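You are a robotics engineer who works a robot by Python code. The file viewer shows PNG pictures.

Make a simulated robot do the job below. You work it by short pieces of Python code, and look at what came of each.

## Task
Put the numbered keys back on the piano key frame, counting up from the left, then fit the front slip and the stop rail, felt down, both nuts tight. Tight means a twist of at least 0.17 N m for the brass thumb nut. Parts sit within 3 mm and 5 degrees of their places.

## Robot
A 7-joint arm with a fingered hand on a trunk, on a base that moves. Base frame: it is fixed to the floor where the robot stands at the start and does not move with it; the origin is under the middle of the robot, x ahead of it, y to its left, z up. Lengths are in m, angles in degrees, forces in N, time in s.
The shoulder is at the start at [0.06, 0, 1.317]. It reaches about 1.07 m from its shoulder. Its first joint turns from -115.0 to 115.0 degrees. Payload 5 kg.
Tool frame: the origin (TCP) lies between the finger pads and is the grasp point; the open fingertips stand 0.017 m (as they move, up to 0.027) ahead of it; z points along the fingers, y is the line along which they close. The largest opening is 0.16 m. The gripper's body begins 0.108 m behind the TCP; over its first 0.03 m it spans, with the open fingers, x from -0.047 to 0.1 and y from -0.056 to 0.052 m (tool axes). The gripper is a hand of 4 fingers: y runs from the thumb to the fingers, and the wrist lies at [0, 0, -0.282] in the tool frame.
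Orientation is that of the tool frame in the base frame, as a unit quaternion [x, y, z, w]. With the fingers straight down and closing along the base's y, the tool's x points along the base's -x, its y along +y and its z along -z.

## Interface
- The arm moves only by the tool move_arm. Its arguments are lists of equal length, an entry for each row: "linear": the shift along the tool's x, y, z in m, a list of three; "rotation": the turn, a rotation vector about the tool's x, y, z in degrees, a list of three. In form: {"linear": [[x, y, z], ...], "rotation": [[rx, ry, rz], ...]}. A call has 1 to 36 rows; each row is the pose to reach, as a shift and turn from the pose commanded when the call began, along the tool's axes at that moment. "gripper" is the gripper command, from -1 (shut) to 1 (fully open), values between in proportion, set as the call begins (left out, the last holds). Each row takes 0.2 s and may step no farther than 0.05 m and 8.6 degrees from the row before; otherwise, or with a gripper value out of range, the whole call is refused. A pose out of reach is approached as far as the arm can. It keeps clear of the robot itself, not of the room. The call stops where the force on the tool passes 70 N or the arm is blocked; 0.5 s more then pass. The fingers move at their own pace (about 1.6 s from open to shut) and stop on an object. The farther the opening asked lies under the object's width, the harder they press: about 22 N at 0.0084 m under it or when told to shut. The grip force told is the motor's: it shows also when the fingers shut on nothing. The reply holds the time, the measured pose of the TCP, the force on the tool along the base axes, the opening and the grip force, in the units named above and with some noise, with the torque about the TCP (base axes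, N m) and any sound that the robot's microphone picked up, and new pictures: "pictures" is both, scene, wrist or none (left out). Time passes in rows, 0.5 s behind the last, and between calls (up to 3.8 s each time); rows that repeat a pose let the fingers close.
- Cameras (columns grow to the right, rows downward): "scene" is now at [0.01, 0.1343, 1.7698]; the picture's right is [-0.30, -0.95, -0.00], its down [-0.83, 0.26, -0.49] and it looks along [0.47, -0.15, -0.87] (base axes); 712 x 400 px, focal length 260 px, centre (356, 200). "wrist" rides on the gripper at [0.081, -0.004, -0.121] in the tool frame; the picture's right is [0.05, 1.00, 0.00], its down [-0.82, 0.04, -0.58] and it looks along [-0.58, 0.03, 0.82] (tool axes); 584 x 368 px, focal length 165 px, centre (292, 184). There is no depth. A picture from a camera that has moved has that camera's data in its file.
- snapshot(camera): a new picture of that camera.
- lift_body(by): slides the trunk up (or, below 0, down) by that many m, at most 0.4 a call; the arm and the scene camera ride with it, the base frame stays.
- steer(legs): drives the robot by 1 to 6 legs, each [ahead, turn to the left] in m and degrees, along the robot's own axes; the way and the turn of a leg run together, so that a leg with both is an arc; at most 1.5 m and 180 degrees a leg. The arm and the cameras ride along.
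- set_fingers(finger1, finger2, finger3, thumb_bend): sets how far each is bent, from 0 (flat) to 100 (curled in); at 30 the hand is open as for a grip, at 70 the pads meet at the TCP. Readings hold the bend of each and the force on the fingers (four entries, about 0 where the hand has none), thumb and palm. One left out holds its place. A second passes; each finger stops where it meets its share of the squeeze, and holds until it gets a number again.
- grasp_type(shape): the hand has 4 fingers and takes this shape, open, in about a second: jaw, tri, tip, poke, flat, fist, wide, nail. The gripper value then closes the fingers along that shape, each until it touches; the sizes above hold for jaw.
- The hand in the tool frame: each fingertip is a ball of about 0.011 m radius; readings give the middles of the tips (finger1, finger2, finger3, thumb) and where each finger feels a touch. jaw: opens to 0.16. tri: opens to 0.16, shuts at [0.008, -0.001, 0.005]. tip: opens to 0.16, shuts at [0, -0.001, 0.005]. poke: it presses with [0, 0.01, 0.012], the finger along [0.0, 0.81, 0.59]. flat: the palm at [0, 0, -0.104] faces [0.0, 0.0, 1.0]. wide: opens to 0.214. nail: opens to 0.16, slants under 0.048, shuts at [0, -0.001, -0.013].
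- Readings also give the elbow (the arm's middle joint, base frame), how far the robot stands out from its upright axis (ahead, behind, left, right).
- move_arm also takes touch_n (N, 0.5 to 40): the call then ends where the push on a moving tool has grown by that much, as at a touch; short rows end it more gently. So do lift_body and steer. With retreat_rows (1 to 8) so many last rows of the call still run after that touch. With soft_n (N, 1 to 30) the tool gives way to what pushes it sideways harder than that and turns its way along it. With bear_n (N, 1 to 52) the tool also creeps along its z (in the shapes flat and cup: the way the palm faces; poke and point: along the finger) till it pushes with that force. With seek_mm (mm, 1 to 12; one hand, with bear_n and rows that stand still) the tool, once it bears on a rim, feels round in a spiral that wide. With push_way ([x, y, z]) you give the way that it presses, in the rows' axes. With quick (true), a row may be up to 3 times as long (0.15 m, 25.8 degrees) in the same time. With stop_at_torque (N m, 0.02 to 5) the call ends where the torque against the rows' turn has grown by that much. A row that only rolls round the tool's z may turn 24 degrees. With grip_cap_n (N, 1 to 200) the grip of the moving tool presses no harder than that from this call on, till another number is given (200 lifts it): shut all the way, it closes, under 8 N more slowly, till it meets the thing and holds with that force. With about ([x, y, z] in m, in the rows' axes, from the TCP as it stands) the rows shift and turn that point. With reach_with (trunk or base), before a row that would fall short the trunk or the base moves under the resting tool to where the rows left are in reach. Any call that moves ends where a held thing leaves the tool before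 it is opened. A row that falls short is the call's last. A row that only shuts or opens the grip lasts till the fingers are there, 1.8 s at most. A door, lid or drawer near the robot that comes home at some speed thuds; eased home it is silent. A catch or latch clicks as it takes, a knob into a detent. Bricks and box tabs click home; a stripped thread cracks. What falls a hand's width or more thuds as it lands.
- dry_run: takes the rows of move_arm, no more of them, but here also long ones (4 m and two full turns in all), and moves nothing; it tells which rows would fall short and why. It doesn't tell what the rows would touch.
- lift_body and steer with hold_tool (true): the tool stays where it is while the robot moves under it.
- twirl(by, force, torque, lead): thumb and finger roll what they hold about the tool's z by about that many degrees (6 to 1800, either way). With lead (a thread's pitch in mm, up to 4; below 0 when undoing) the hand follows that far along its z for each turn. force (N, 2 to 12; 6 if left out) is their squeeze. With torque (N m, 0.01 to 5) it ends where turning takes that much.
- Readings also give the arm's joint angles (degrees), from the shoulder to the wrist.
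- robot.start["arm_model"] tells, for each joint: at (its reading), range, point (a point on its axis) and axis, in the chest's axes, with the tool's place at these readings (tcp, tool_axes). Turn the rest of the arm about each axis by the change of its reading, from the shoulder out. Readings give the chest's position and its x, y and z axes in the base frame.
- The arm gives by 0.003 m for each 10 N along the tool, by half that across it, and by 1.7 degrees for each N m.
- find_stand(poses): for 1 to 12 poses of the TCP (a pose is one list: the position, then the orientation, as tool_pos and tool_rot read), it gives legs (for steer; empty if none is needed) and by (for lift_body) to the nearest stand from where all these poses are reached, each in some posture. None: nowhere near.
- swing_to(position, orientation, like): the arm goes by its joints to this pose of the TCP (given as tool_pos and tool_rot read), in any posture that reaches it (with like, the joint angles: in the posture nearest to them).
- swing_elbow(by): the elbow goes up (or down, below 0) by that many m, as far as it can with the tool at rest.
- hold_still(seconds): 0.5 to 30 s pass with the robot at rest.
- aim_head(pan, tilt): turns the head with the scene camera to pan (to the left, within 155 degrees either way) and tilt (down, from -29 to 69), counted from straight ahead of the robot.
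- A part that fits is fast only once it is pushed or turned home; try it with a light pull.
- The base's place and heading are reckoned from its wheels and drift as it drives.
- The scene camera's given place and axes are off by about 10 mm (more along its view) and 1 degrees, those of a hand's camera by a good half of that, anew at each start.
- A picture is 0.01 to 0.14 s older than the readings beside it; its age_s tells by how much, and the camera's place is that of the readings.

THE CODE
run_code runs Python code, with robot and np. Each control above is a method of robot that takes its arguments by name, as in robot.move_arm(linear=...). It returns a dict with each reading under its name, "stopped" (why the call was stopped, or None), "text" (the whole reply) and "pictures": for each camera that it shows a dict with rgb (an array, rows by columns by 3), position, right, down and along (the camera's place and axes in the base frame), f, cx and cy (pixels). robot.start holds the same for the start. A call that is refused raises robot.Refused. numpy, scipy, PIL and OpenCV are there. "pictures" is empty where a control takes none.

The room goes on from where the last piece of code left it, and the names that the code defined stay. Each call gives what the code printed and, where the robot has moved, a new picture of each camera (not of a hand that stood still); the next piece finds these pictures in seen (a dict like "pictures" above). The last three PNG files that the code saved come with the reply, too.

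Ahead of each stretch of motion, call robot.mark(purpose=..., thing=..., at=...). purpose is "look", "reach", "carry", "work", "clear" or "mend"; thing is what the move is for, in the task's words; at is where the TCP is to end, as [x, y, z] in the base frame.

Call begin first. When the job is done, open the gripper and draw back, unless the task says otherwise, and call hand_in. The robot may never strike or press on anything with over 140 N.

Request:
begin()

```text
The code runs in /workdir/runs/start0.
time_s: 0.0
tool_pos: [0.4269, -0.4854, 1.0621]
tool_rot: [0.001, 1.0, 0.0, 0.001]
contact_force: [0.2, -0.6, 0.9]
wrist_torque: [0.03, 0.0, 0.0]
grip_width: 0.16
gripper_force: 0.1
shape: jaw
bend: [30.0, 30.0, 30.0, 30.0]
finger forces: [0.0, 0.0, 0.0, 0.1, 0.0, 0.0]
fingertips: [[0.0305, 0.0893, 0.0062], [0.0001, 0.0903, 0.0064], [-0.0302, 0.0894, 0.0066], [-0.0001, -0.0915, 0.0039]]
joint angles: [84.0, 52.2, 46.5, 89.8, -61.3, 67.2, -132.8]
elbow: [0.1213, -0.3157, 1.5329]
trunk travel left (down, up): [-0.926, 0.064]
robot x, y, heading: [0.0023, -0.0029, 0.0]
stands out: [0.493, 0.302, 0.345, 0.593]
chest position: [0.0001, -0.0002, 1.3177]
chest axes: [[1.0, 0.0, 0.0], [0.0, 1.0, 0.0001], [0.0, -0.0001, 1.0]]
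head pan, tilt: [-17.5, 60.6]
at 0 s; pictures: scene, wrist
```

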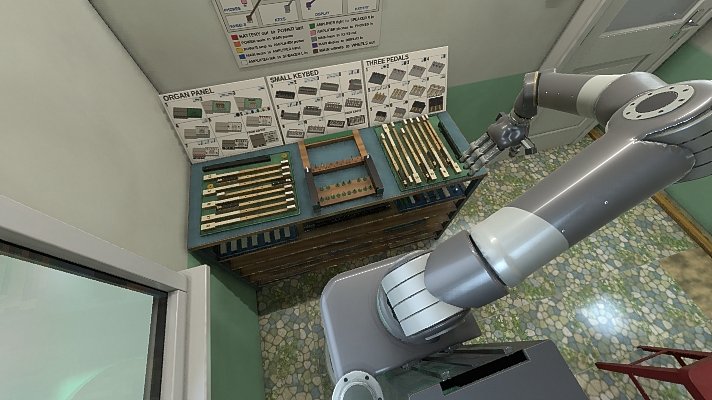

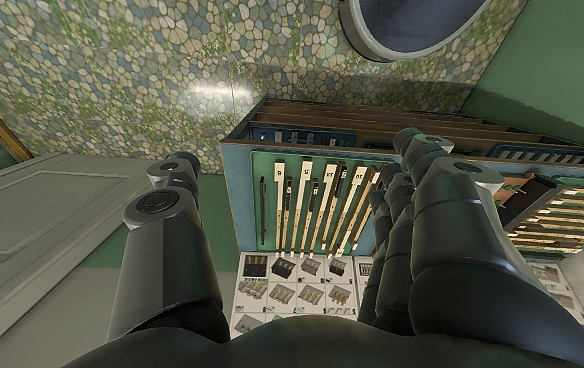

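```python
from PIL import Image
import cv2, json
print(robot.start.keys())
for k,v in robot.start.items():
    if k not in('pictures',): print(k, v if k!='text' else '')
for c,p in robot.start['pictures'].items():
    print(c,{k:v for k,v in p.items() if k!='rgb'})
def crop(p,x0,y0,x1,y1,s,name):
    im=p['rgb'] if isinstance(p,dict) else p
    a=cv2.resize(im[y0:y1,x0:x1],None,fx=s,fy=s,interpolation=cv2.INTER_CUBIC)
    Image.fromarray(a).save(name)
P=robot.start['pictures']
crop(P['scene'],150,40,500,270,4,'a.png')
crop(P['wrist'],210,120,430,340,5,'b.png')
```

```text
dict_keys(['stopped', 'text', 'time_s', 'tool_pos', 'tool_rot', 'contact_force', 'wrist_torque', 'grip_width', 'gripper_force', 'shape', 'bend', 'finger forces', 'fingertips', 'joint angles', 'elbow', 'trunk travel left (down, up)', 'robot x, y, heading', 'stands out', 'chest position', 'chest axes', 'head pan, tilt', 'pictures', 'arm_model'])
stopped None
text 
time_s 0.0
tool_pos [0.4269, -0.4854, 1.0621]
tool_rot [0.001, 1.0, 0.0, 0.001]
contact_force [0.2, -0.6, 0.9]
wrist_torque [0.03, 0.0, 0.0]
grip_width 0.16
gripper_force 0.1
shape jaw
bend [30.0, 30.0, 30.0, 30.0]
finger forces [0.0, 0.0, 0.0, 0.1, 0.0, 0.0]
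fingertips [[0.0305, 0.0893, 0.0062], [0.0001, 0.0903, 0.0064], [-0.0302, 0.0894, 0.0066], [-0.0001, -0.0915, 0.0039]]
joint angles [84.0, 52.2, 46.5, 89.8, -61.3, 67.2, -132.8]
elbow [0.1213, -0.3157, 1.5329]
trunk travel left (down, up) [-0.926, 0.064]
robot x, y, heading [0.0023, -0.0029, 0.0]
stands out [0.493, 0.302, 0.345, 0.593]
chest position [0.0001, -0.0002, 1.3177]
chest axes [[1.0, 0.0, 0.0], [0.0, 1.0, 0.0001], [0.0, -0.0001, 1.0]]
head pan, tilt [-17.5, 60.6]
arm_model {'at': [84.03, 52.16, 46.52, 89.79, -61.32, 67.16, -132.77], 'range': [[-112.0, 112.0], [-18.0, 155.0], [-147.0, 147.0], [2.0, 147.0], [-164.0, 164.0], [-164.0, 164.0], [-172.0, 172.0]], 'point': [[0.06, 0.0002, -0.0999], [0.06, 0.0002, 0.0001], [0.0695, -0.091, 0.0713], [0.122, -0.3173, 0.216], [0.2215, -0.392, 0.1722], [0.4262, -0.4848, 0.0276], [0.4262, -0.4848, -0.0424]], 'axis': [[0.0, -0.0001, -1.0], [0.9946, 0.104, 0.0], [0.0821, -0.7854, 0.6135], [0.6381, 0.5144, 0.573], [0.7659, -0.3473, -0.5411], [0.5879, 0.6358, -0.5001], [0.0001, 0.0, -1.0]], 'slides': [False, False, False, False, False, False, False], 'tcp': [0.4263, -0.4848, -0.2542], 'tool_axes': [[-1.0, -0.0001, -0.0001], [-0.0001, 1.0, 0.0], [0.0001, 0.0, -1.0]]}
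scene {'position': array([0.01  , 0.1343, 1.7698]), 'right': array([-3.000e-01, -9.539e-01, -1.000e-04]), 'down': array([-0.8314,  0.2615, -0.4902]), 'along': array([ 0.4677, -0.147 , -0.8716]), 'f': 259.9, 'cx': 356.0, 'cy': 200.0, 'age_s': 0.038}
wrist {'position': array([ 0.3468, -0.4894,  1.1836]), 'right': array([-5.170e-02,  9.987e-01, -8.000e-04]), 'down': array([0.8149, 0.0426, 0.578 ]), 'along': array([ 0.5773,  0.0293, -0.8161]), 'f': 164.6, 'cx': 292.0, 'cy': 184.0, 'age_s': 0.055}
at 0 s; pictures: a.png, b.png
```

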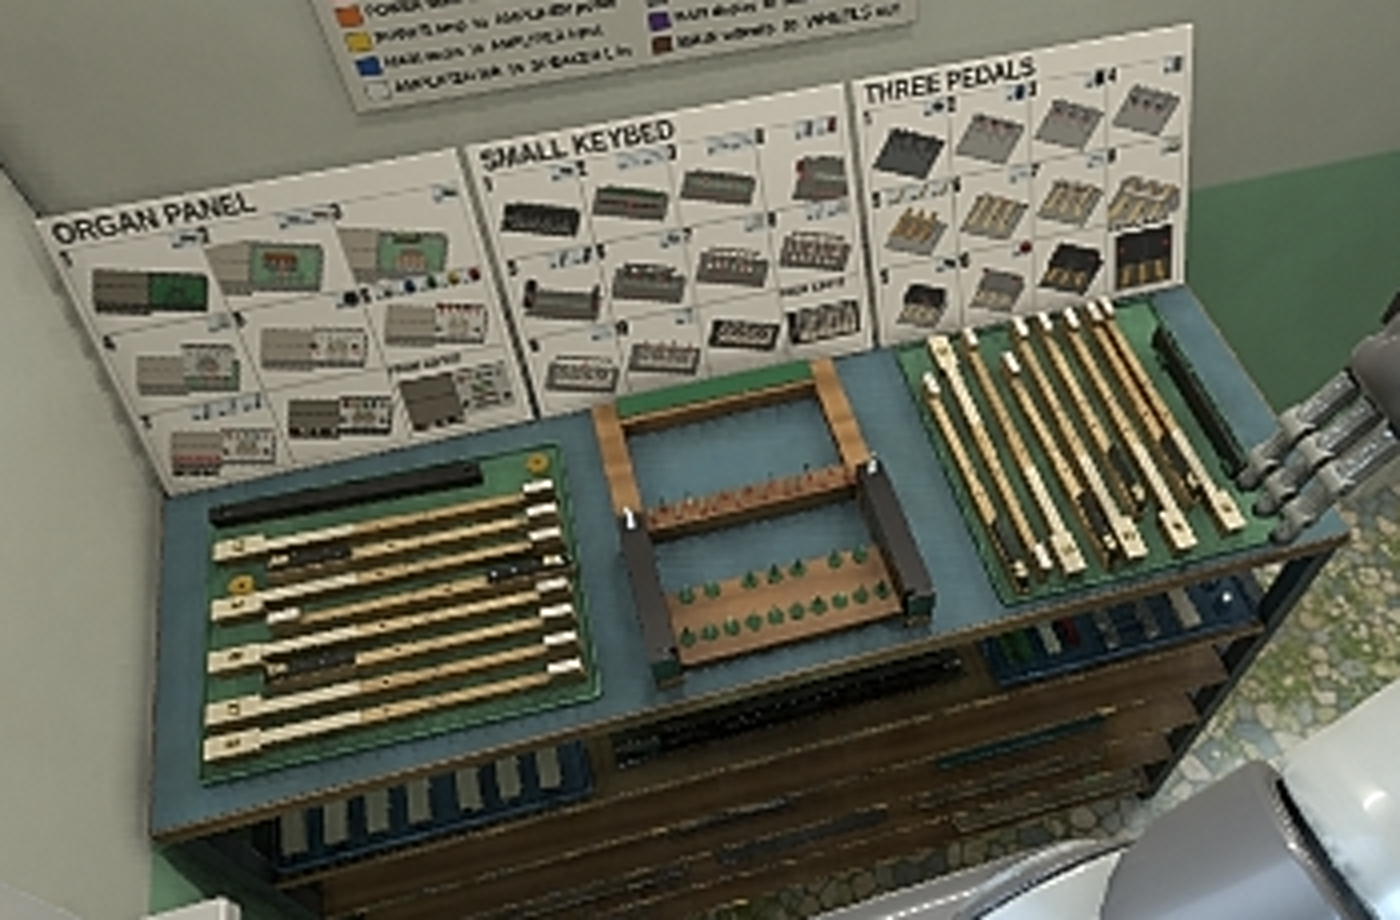

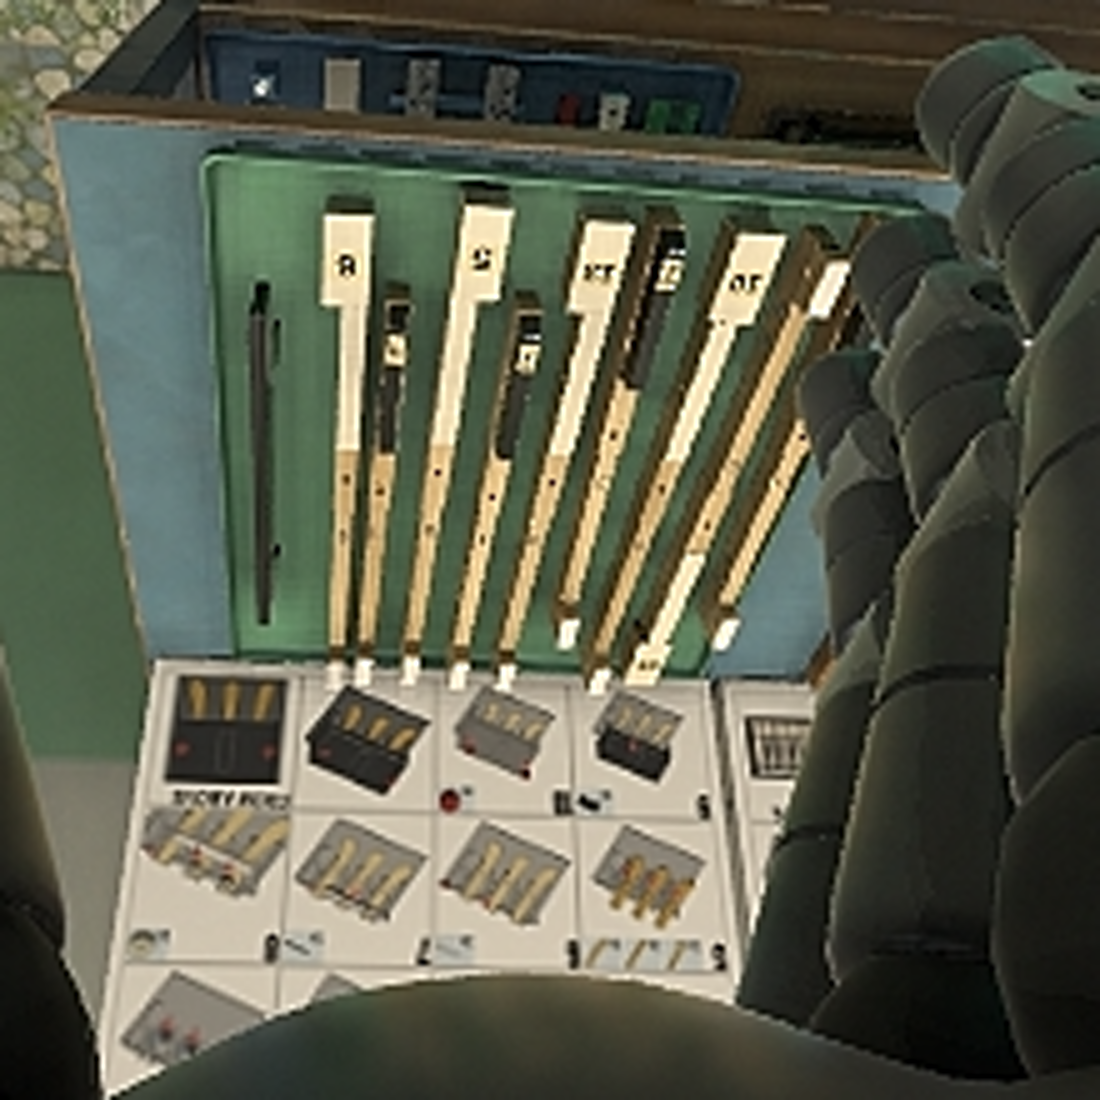

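```python
from scipy.spatial.transform import Rotation as Rot
import pickle, time
def snap(cam,n=6):
    ps=[]
    for i in range(n):
        r=robot.snapshot(camera=cam)
        ps.append(r['pictures'][cam])
    p=dict(ps[-1]); 
    p['f32']=np.mean([q['rgb'].astype(np.float32) for q in ps],0)
    p['rgb']=np.clip(p['f32']+.5,0,255).astype(np.uint8)
    for k in('position','right','down','along'): p[k]=np.mean([q[k] for q in ps],0)
    p['all']=ps
    p['r']={k:v for k,v in r.items() if k!='pictures'}
    return p
def ray(p,u,v):
    d=p['along']+p['right']*(u-p['cx'])/p['f']+p['down']*(v-p['cy'])/p['f']
    return d/np.linalg.norm(d)
def onz(p,u,v,z):
    d=ray(p,u,v); return p['position']+d*(z-p['position'][2])/d[2]
def proj(p,X):
    X=np.asarray(X,float)-p['position']
    z=X@p['along']
    return np.stack([p['cx']+p['f']*(X@p['right'])/z,p['cy']+p['f']*(X@p['down'])/z],-1)
def tri(obs):
    A=np.zeros((3,3));b=np.zeros(3)
    for p,u,v in obs:
        d=ray(p,u,v);M=np.eye(3)-np.outer(d,d);A+=M;b+=M@p['position']
    X=np.linalg.solve(A,b)
    return X,[np.round(proj(p,X)-[u,v],1) for p,u,v in obs]
S0=snap('scene',8);W0=snap('wrist',8)
print(S0['r'].keys(), S0['r'].get('time_s'))
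print([ (q['position'],q['along']) for q in W0['all']])
print(np.std([q['rgb'].astype(float) for q in S0['all']],0).mean(),np.std([q['rgb'].astype(float) for q in W0['all']],0).mean())
crop(S0,280,110,400,230,9,'a.png')
crop(S0,185,135,315,250,9,'b.png')
crop(S0,365,100,495,200,9,'c.png')
print(tri([(S0,150+1347/4,40+537/4),(W0,210+52/5,120+108/5)]))
print(tri([(S0,150+1228/4,40+512/4),(W0,210+347/5,120+265/5)]))
print(tri([(S0,150+1070/4,40+550/4),(W0,210+745/5,120+285/5)]))
```

```text
dict_keys(['stopped', 'text', 'taken']) None
[(array([ 0.3468, -0.4894,  1.1836]), array([ 0.5773,  0.0293, -0.8161])), (array([ 0.3468, -0.4894,  1.1836]), array([ 0.5773,  0.0293, -0.8161])), (array([ 0.3468, -0.4894,  1.1836]), array([ 0.5773,  0.0293, -0.8161])), (array([ 0.3468, -0.4894,  1.1836]), array([ 0.5773,  0.0293, -0.8161])), (array([ 0.3468, -0.4894,  1.1836]), array([ 0.5773,  0.0293, -0.8161])), (array([ 0.3468, -0.4894,  1.1836]), array([ 0.5773,  0.0293, -0.8161])), (array([ 0.3468, -0.4894,  1.1836]), array([ 0.5773,  0.0293, -0.8161])), (array([ 0.3468, -0.4894,  1.1836]), array([ 0.5773,  0.0293, -0.8161]))]
0.7148398381170753 3.7491444448401294
(array([ 0.51638916, -0.6800213 ,  0.74325077]), [array([-0.9, -1.4]), array([-0.8, -2.9])])
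(array([ 0.55026053, -0.5087335 ,  0.82928931]), [array([-0.5, -2.8]), array([ 0.6, -5.1])])
(array([ 0.54893139, -0.31317381,  0.83772588]), [array([-0.5, -2.4]), array([ 0.5, -4.3])])
at 0 s; pictures: a.png, b.png, c.png
```

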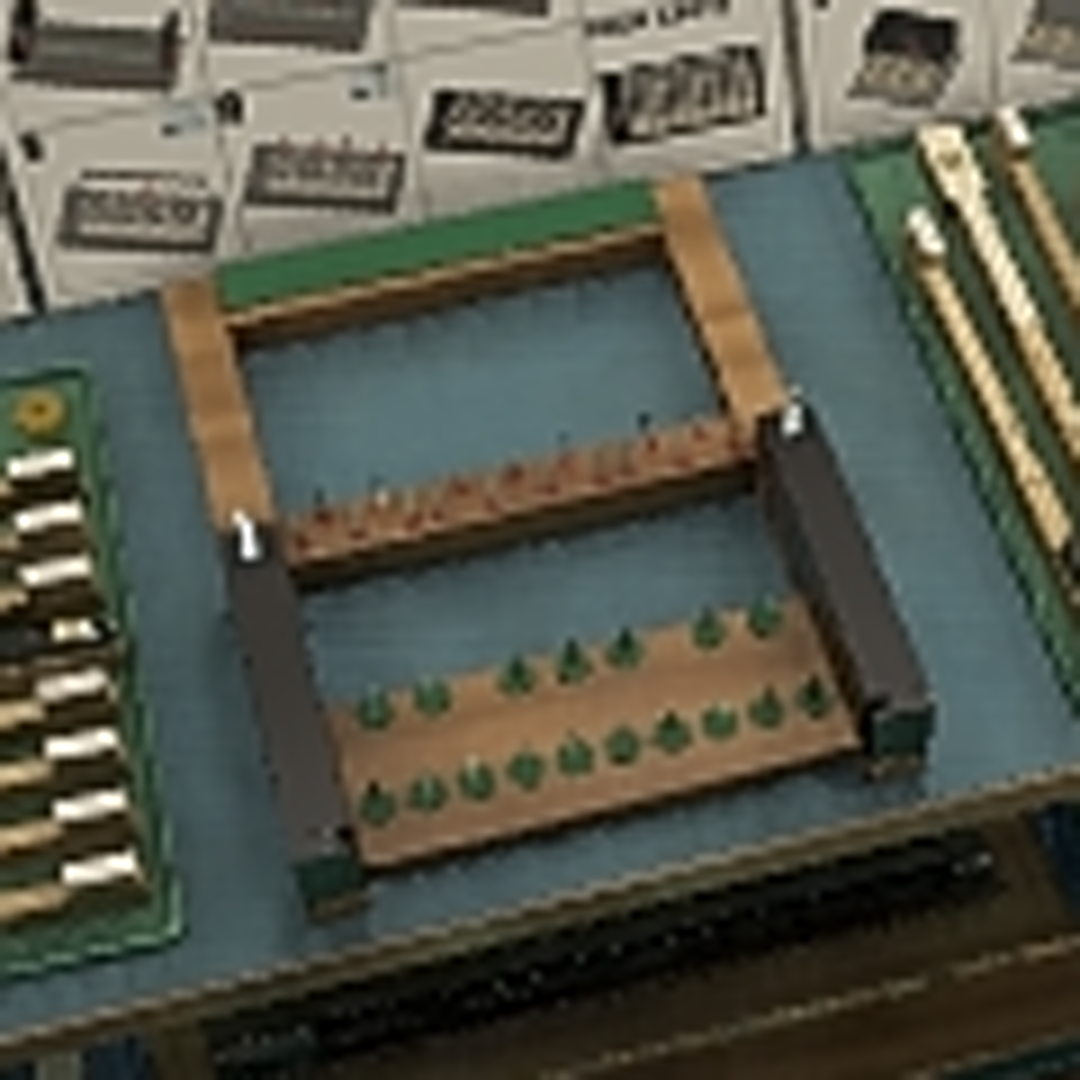

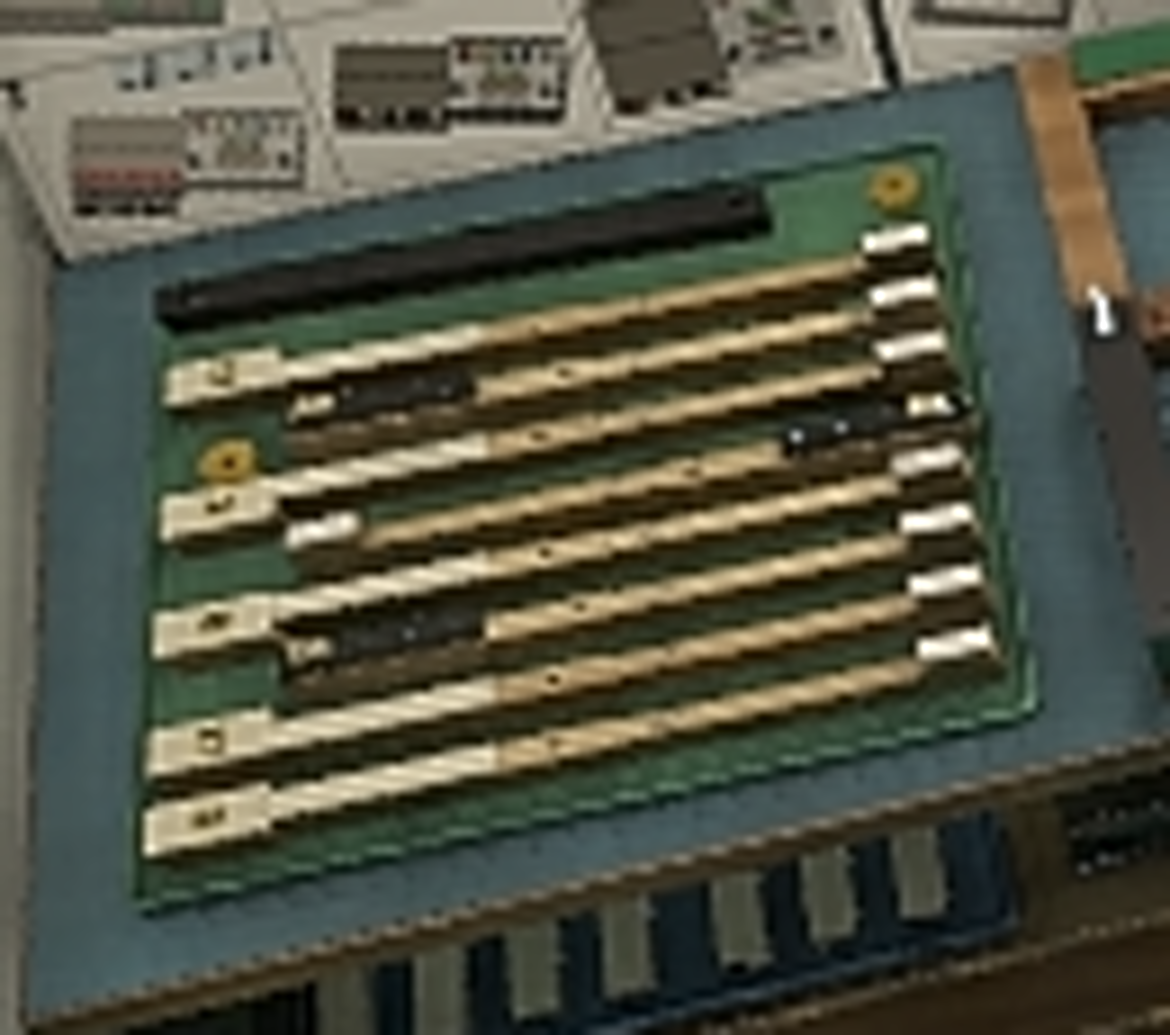

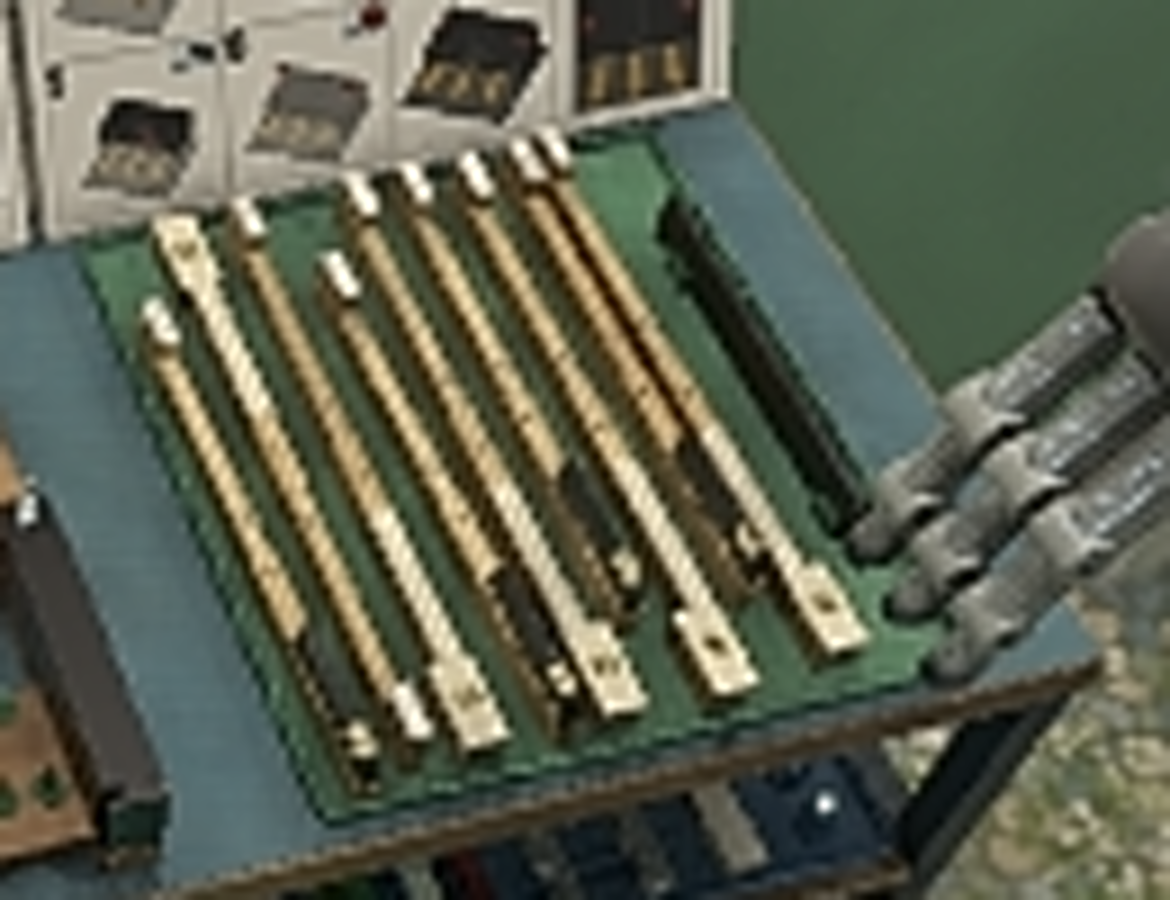

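```python
np.set_printoptions(precision=4,suppress=True,linewidth=160)
for z in (0.76,0.80):
  print('z',z)
  for n,(u,v) in dict(FL=(150+152/4,40+835/4),FR=(150+1347/4,40+537/4),BL=(150+165/4,40+497/4),BR=(150+1187/4,40+287/4),
     fFL=(280+320/9,110+915/9),fFR=(280+925/9,110+775/9),fBL=(280+165/9,110+290/9),fBR=(280+700/9,110+175/9),
     p1=(280+375/9,110+805/9),p10=(280+815/9,110+700/9),
     nut1=(185+895/9,135+188/9),nut2=(185+228/9,135+460/9),railL=(185+165/9,135+310/9),railR=(185+765/9,135+205/9),
     k_a=(185+150/9,135+830/9),k_b=(185+990/9,135+640/9)).items():
    print(n,onz(S0,u,v,z))
qd=[0,1,0,0]
def quat_yaw(yaw,tilt=0):
    return (Rot.from_euler('z',yaw,degrees=True)*Rot.from_quat([0,1,0,0])).as_quat()
poses=[[0.7,-0.5,0.82,*quat_yaw(0)],[0.7,0.0,0.86,*quat_yaw(0)],[0.6,0.35,0.82,*quat_yaw(90)],[0.85,0.4,0.82,*quat_yaw(90)],[0.85,0.2,0.82,*quat_yaw(0)],[0.72,-0.57,0.82,*quat_yaw(0)]]
print(robot.find_stand(poses=[[float(x) for x in p] for p in poses]))
```

```text
z 0.76
FL [0.54   0.6779 0.76  ]
FR [ 0.4997 -0.6666  0.76  ]
BL [0.9798 0.6639 0.76  ]
BR [ 0.934  -0.6803  0.76  ]
fFL [0.5491 0.1492 0.76  ]
fFR [ 0.5349 -0.1569  0.76  ]
fBL [0.9622 0.1429 0.76  ]
fBR [ 0.9553 -0.1727  0.76  ]
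p1 [0.6006 0.1093 0.76  ]
p10 [ 0.5931 -0.1188  0.76  ]
nut1 [0.8956 0.2256 0.76  ]
nut2 [0.8226 0.5807 0.76  ]
railL [0.9302 0.609  0.76  ]
railR [0.9052 0.2952 0.76  ]
k_a [0.6214 0.6232 0.76  ]
k_b [0.603  0.2292 0.76  ]
z 0.8
FL [0.519  0.6564 0.8   ]
FR [ 0.4803 -0.6349  0.8   ]
BL [0.9414 0.6429 0.8   ]
BR [ 0.8974 -0.648   0.8   ]
fFL [0.5278 0.1486 0.8   ]
fFR [ 0.5141 -0.1453  0.8   ]
fBL [0.9245 0.1426 0.8   ]
fBR [ 0.9179 -0.1605  0.8   ]
p1 [0.5772 0.1103 0.8   ]
p10 [ 0.57   -0.1088  0.8   ]
nut1 [0.8605 0.2219 0.8   ]
nut2 [0.7904 0.563  0.8   ]
railL [0.8937 0.5902 0.8   ]
railR [0.8697 0.2888 0.8   ]
k_a [0.5972 0.6038 0.8   ]
k_b [0.5795 0.2255 0.8   ]
{'stopped': None, 'text': 'legs: None\nby: None', 'legs': None, 'by': None, 'pictures': {}}
at 0 s; pictures: scene, wrist
```

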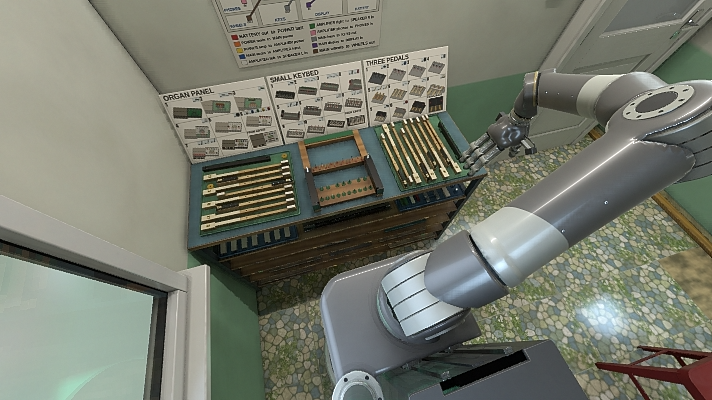

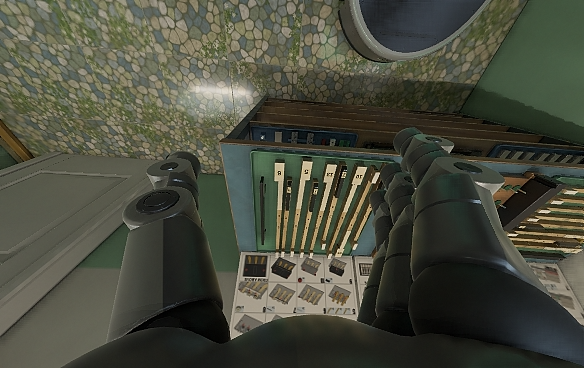

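```python
AM=robot.start['arm_model']
Q0=np.array(AM['at']);PT=np.array(AM['point']);AX=np.array(AM['axis']);AX/=np.linalg.norm(AX,axis=1)[:,None]
RNG=np.array(AM['range'])
T0=np.array(AM['tcp']);R0=np.array(AM['tool_axes']).T
def rodr(a,t):
    K=np.array([[0,-a[2],a[1]],[a[2],0,-a[0]],[-a[1],a[0],0]])
    return np.eye(3)+np.sin(t)*K+(1-np.cos(t))*K@K
def fk(q,full=False):
    R=np.eye(3);t=np.zeros(3);pts=[];axs=[]
    for i in range(7):
        pts.append(R@PT[i]+t);axs.append(R@AX[i])
        Ri=rodr(AX[i],np.radians(q[i]-Q0[i]))
        t=t+R@(PT[i]-Ri@PT[i]);R=R@Ri
    if full: return R@T0+t,R@R0,np.array(pts),np.array(axs)
    return R@T0+t,R@R0
x,R,pts,axs=fk([0,0,0,0,0,0,0],True);print(x,R,pts,axs,sep='\n')
for (u,v) in [(322,295),(335,275),(400,253),(430,250)]:
    print(onz(S0,u,v,0.3),onz(S0,u,v,0.2))
for (u,v) in [(258,315),(258,287),(435,245),(340,268),(300,278)]:
    print('floor',onz(S0,u,v,0.0))
crop(S0,180,180,500,400,4,'a.png')
for p in poses: print(p[:3],robot.find_stand(poses=[[float(x) for x in p]])['text'])
```

```text
[0.0601 0.0003 1.0619]
[[-0.0002 -1.      0.    ]
 [ 1.     -0.0002  0.0003]
 [-0.0003  0.      1.    ]]
[[ 0.06    0.0002 -0.0999]
 [ 0.06    0.0002  0.0001]
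 [ 0.06    0.0002  0.1162]
 [ 0.0996  0.0002  0.387 ]
 [ 0.0601  0.0002  0.5129]
 [ 0.06    0.0003  0.7801]
 [ 0.0601  0.0003  0.8501]]
[[ 0.     -0.0001 -1.    ]
 [ 0.      1.     -0.0001]
 [ 0.      0.0001  1.    ]
 [ 0.      1.     -0.0002]
 [ 0.      0.0002  1.    ]
 [ 0.      0.8661  0.4999]
 [ 0.      0.0003  1.    ]]
[0.294  0.2369 0.3   ] [0.3133 0.2439 0.2   ]
[0.3756 0.1423 0.3   ] [0.4005 0.1429 0.2   ]
[ 0.3842 -0.2517  0.3   ] [ 0.4097 -0.278   0.2   ]
[ 0.3483 -0.4261  0.3   ] [ 0.3713 -0.4642  0.2   ]
floor [0.3562 0.6683 0.    ]
floor [0.527  0.6473 0.    ]
floor [ 0.4403 -0.5904  0.    ]
floor [0.4855 0.0992 0.    ]
floor [0.5014 0.3723 0.    ]
[0.7, -0.5, 0.82] legs: [[0.0, -45.0], [0.2121, 0.0], [0.0, 45.0]]
by: -0.1
[0.7, 0.0, 0.86] legs: [[0.075, 0.0]]
by: 0.0
[0.6, 0.35, 0.82] legs: [[0.075, 0.0]]
by: 0.0
[0.85, 0.4, 0.82] legs: [[0.0, 63.4], [0.3354, 0.0], [0.0, -63.4]]
by: -0.2
[0.85, 0.2, 0.82] legs: [[0.0, 45.0], [0.2121, 0.0], [0.0, -45.0]]
by: -0.2
[0.72, -0.57, 0.82] legs: [[0.0, -56.3], [0.2704, 0.0], [0.0, 56.3]]
by: -0.1
at 0 s; pictures: scene, wrist, a.png
```

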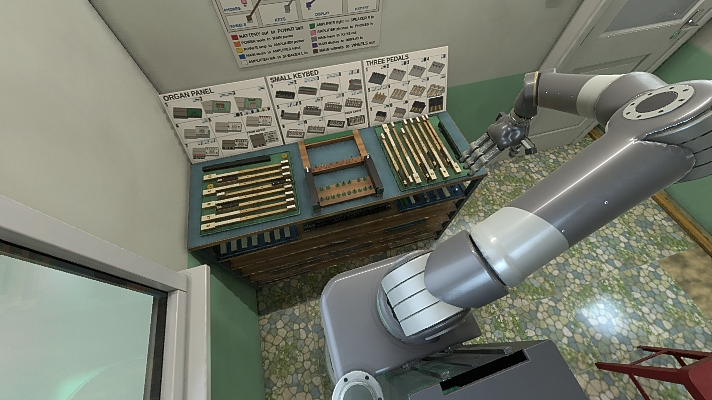

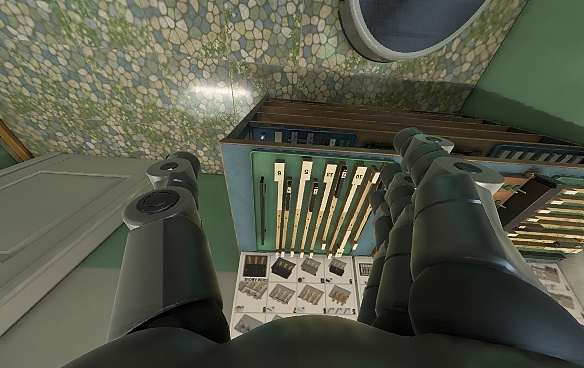

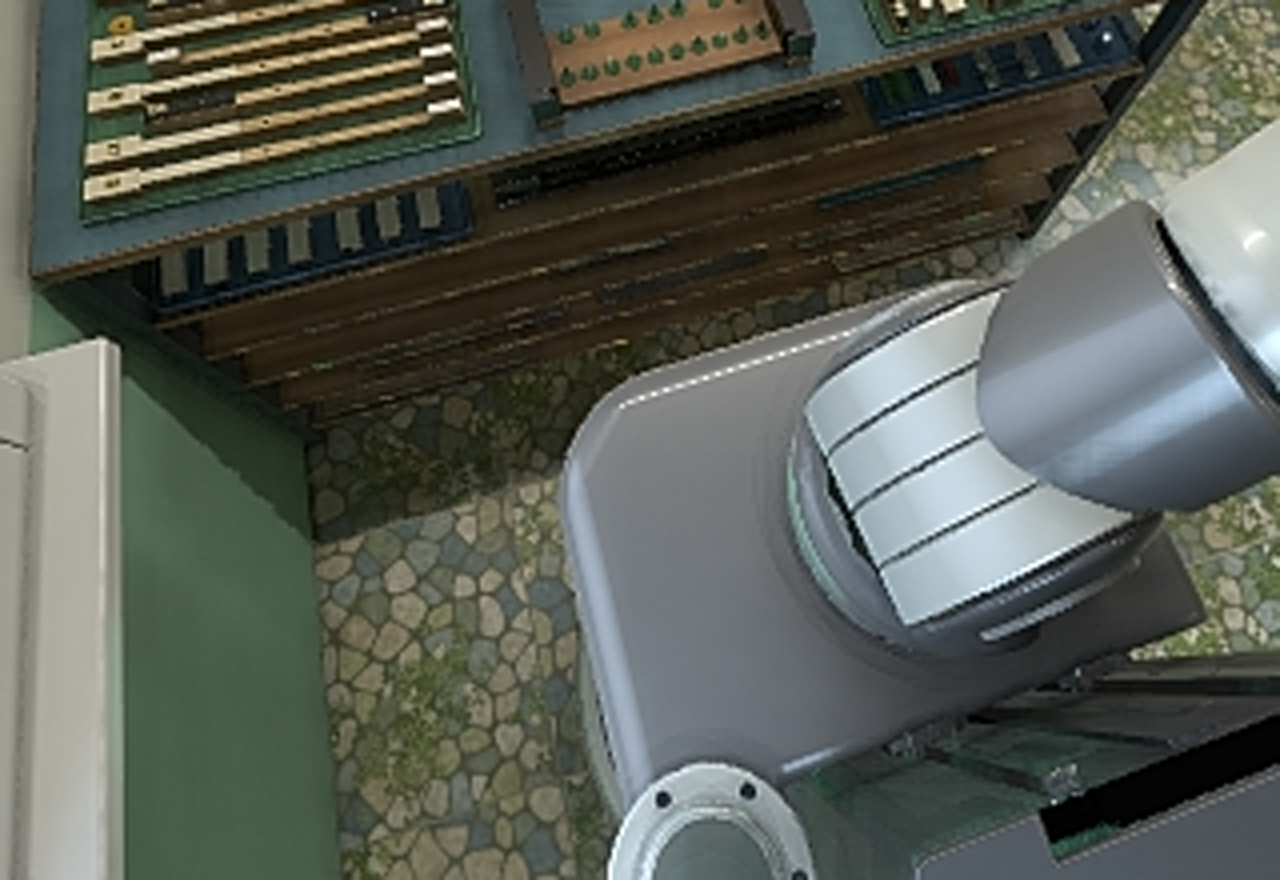

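```python
def show(r,keys=('stopped','time_s','tool_pos','tool_rot','contact_force','wrist_torque','grip_width','gripper_force','joint angles')):
    print({k:r.get(k) for k in keys})
robot.mark(purpose='reach',thing='the bench with the piano keys',at=[0.587,-0.485,1.062])
r=robot.steer(legs=[[0.16,0]]);print(r['text'])
r=robot.lift_body(by=-0.22,hold_tool=True);print(r['text'])
LAST=r
S1=snap('scene',6);W1=snap('wrist',12)
crop(S1,130,60,560,290,3,'a.png')
crop(W1,150,60,430,300,4,'b.png')
```

```text
time_s: 1.4
tool_pos: [0.5817, -0.4856, 1.0639]
tool_rot: [0.001, 1.0, 0.0, 0.001]
contact_force: [-0.1, -1.1, 0.0]
wrist_torque: [0.02, -0.07, -0.01]
grip_width: 0.16
gripper_force: 0.0
shape: jaw
bend: [30.0, 30.0, 30.0, 30.0]
finger forces: [0.1, 0.1, 0.0, 0.0, 0.0, 0.0]
fingertips: [[0.0305, 0.0893, 0.0062], [0.0001, 0.0903, 0.0064], [-0.0302, 0.0894, 0.0066], [-0.0001, -0.0915, 0.0039]]
joint angles: [84.0, 52.2, 46.5, 89.8, -61.3, 67.2, -132.8]
elbow: [0.2774, -0.3175, 1.5339]
trunk travel left (down, up): [-0.926, 0.064]
robot x, y, heading: [0.1584, 0.0002, -0.2]
stands out: [0.491, 0.302, 0.345, 0.594]
chest position: [0.1561, -0.0003, 1.3173]
chest axes: [[1.0, -0.0013, 0.0014], [0.0013, 1.0, 0.0002], [-0.0014, -0.0002, 1.0]]
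head pan, tilt: [-17.5, 60.6]
time_s: 5.2
tool_pos: [0.5828, -0.4859, 1.0638]
tool_rot: [0.001, 1.0, 0.0, 0.001]
contact_force: [-0.2, -0.8, 0.4]
wrist_torque: [0.01, 0.02, -0.01]
grip_width: 0.16
gripper_force: 0.1
shape: jaw
bend: [30.0, 30.0, 30.0, 30.0]
finger forces: [0.0, 0.0, 0.1, 0.0, 0.0, 0.0]
fingertips: [[0.0303, 0.0899, 0.0056], [-0.0007, 0.0895, 0.0057], [-0.0298, 0.09, 0.0056], [-0.0001, -0.0915, 0.0039]]
joint angles: [85.6, 37.5, 52.0, 77.9, -57.4, 93.8, -151.9]
elbow: [0.2672, -0.2526, 1.3915]
trunk travel left (down, up): [-0.706, 0.284]
robot x, y, heading: [0.1583, 0.0002, -0.2]
stands out: [0.491, 0.302, 0.345, 0.594]
chest position: [0.1572, -0.0009, 1.0985]
chest axes: [[1.0, -0.001, 0.0], [0.001, 1.0, 0.0], [0.0, 0.0, 1.0]]
head pan, tilt: [-17.5, 60.6]
at 5 s; pictures: scene, wrist, a.png, b.png
```

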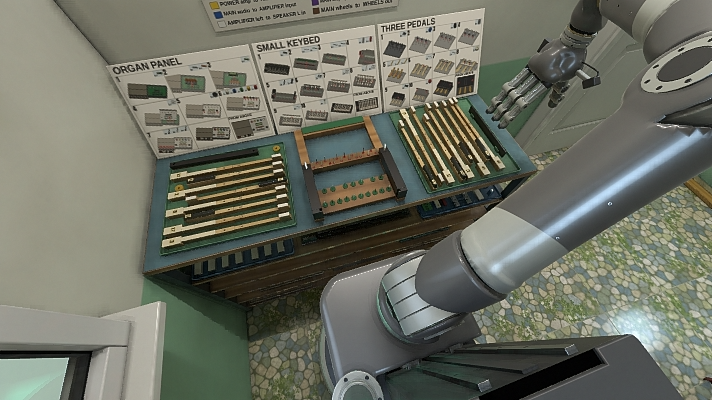

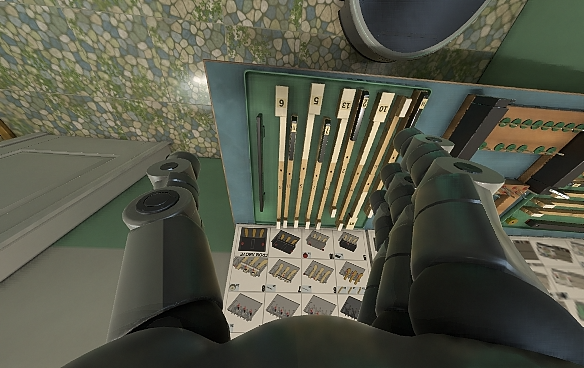

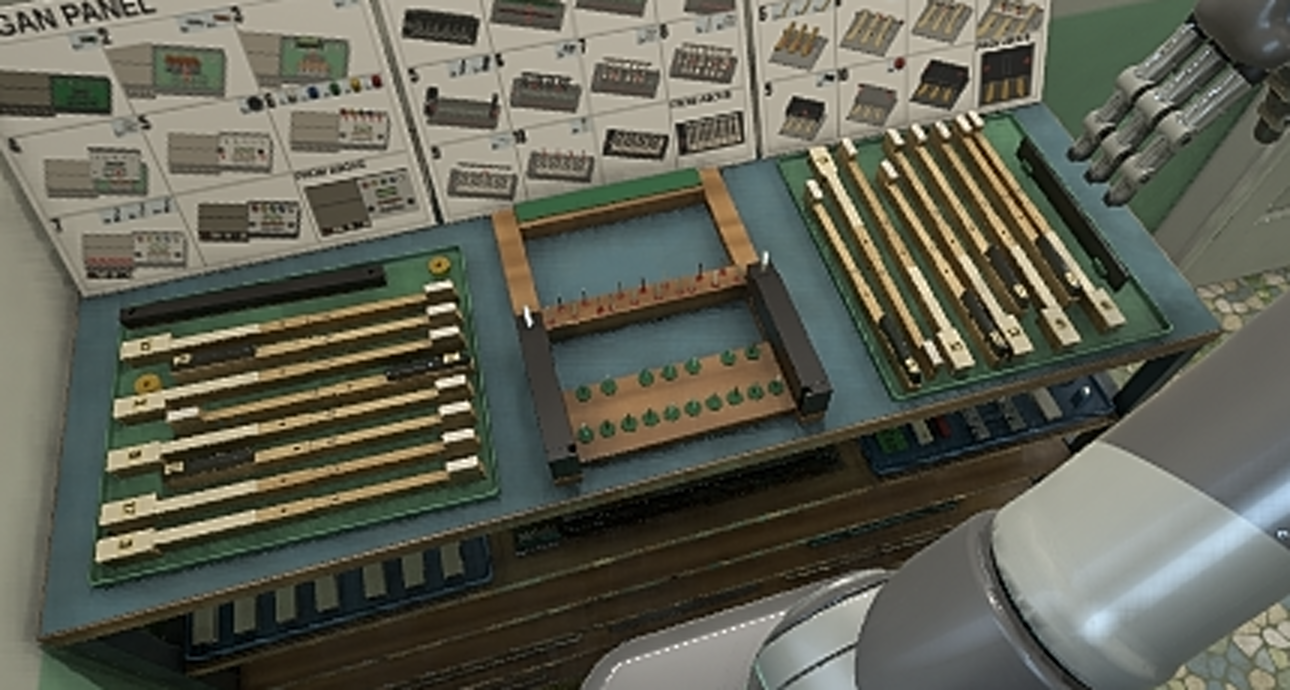

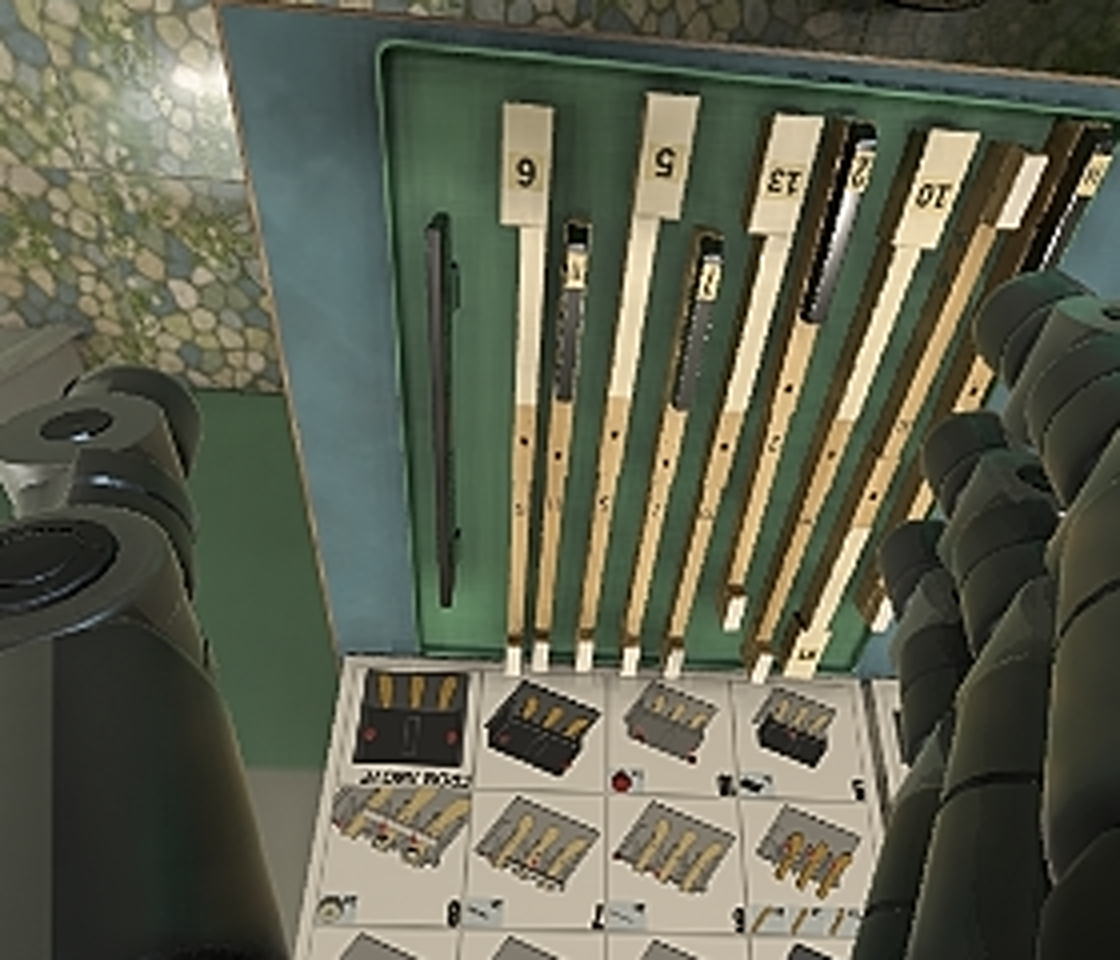

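```python
def ortho(p,z,x0,x1,y0,y1,res=0.0005,grid=0.02,name=None,gain=1.0):
    # up = +x, left = +y
    xs=np.arange(x1,x0,-res);ys=np.arange(y1,y0,-res)
    X,Y=np.meshgrid(xs,ys,indexing='ij')
    uv=proj(p,np.stack([X,Y,np.full_like(X,z)],-1)).astype(np.float32)
    src=p.get('f32',p['rgb'].astype(np.float32))
    im=cv2.remap(src,uv[...,0]-OFF,uv[...,1]-OFF,cv2.INTER_CUBIC)
    im=np.clip(im*gain,0,255).astype(np.uint8)
    if grid:
        im=im.copy()
        for g in np.arange(np.ceil(x0/grid)*grid,x1,grid):
            r_=int(round((x1-g)/res));cv2.line(im,(0,r_),(12,r_),(255,255,0),1);cv2.putText(im,'%.3f'%g,(14,r_+4),0,0.4,(255,255,0),1)
            for h in np.arange(np.ceil(y0/grid)*grid,y1,grid):
                cv2.drawMarker(im,(int(round((y1-h)/res)),r_),(255,0,255),cv2.MARKER_CROSS,5,1)
        for i,g in enumerate(np.arange(np.ceil(y0/grid)*grid,y1,grid)):
            c_=int(round((y1-g)/res));cv2.line(im,(c_,0),(c_,12),(255,255,0),1);cv2.putText(im,'%.3f'%g,(c_-18,24+12*(i%2)),0,0.4,(255,255,0),1)
    if name: Image.fromarray(im).save(name)
    return im
OFF=0.5
def c0(u,v): return (W0,210+u/5,120+v/5)
def c1(u,v): return (W1,150+u/4,60+v/4)
print('bench corner',tri([c0(52,108),c1(216,4)]))
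print('6 label',tri([c0(347,265),c1(526,173)]))
print('5 label',tri([c0(482,258),c1(663,162)]))
print('hole 6',tri([c0(346,479),c1(524,440)]))
print('hole 5',tri([c0(437,471),c1(614,434)]))
print('hole 13',tri([c0(552,482),c1(724,446)]))
print('mat corner',tri([c0(208,155),c1(382,45)]))
print('2 label',tri([c0(670,275),c1(862,170)]))
ortho(S1,0.80,0.5,0.95,0.15,0.66,0.0005,0.05,'a.png')
ortho(S1,0.80,0.5,0.95,-0.18,0.18,0.0005,0.05,'b.png')
ortho(W1,0.80,0.5,0.95,-0.62,-0.18,0.0005,0.05,'c.png')
```

```text
bench corner (array([ 0.5014, -0.6551,  0.8015]), [array([-0.3,  0. ]), array([0.5, 0. ])])
6 label (array([ 0.5595, -0.5091,  0.8385]), [array([0.2, 0. ]), array([-0.2, -0. ])])
5 label (array([ 0.5513, -0.4441,  0.8399]), [array([-0., -0.]), array([0., 0.])])
hole 6 (array([ 0.7056, -0.5083,  0.8415]), [array([ 0.2, -0. ]), array([-0.2, -0. ])])
hole 5 (array([ 0.7015, -0.4543,  0.8364]), [array([0.3, 0. ]), array([-0.4, -0. ])])
hole 13 (array([ 0.7056, -0.3857,  0.8378]), [array([0.1, 0. ]), array([-0.1, -0. ])])
mat corner (array([ 0.5127, -0.5763,  0.8212]), [array([ 0.2, -0. ]), array([-0.2, -0. ])])
2 label (array([ 0.5479, -0.3556,  0.8536]), [array([0.2, 0.1]), array([-0.3, -0. ])])
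at 5 s; pictures: a.png, b.png, c.png
```

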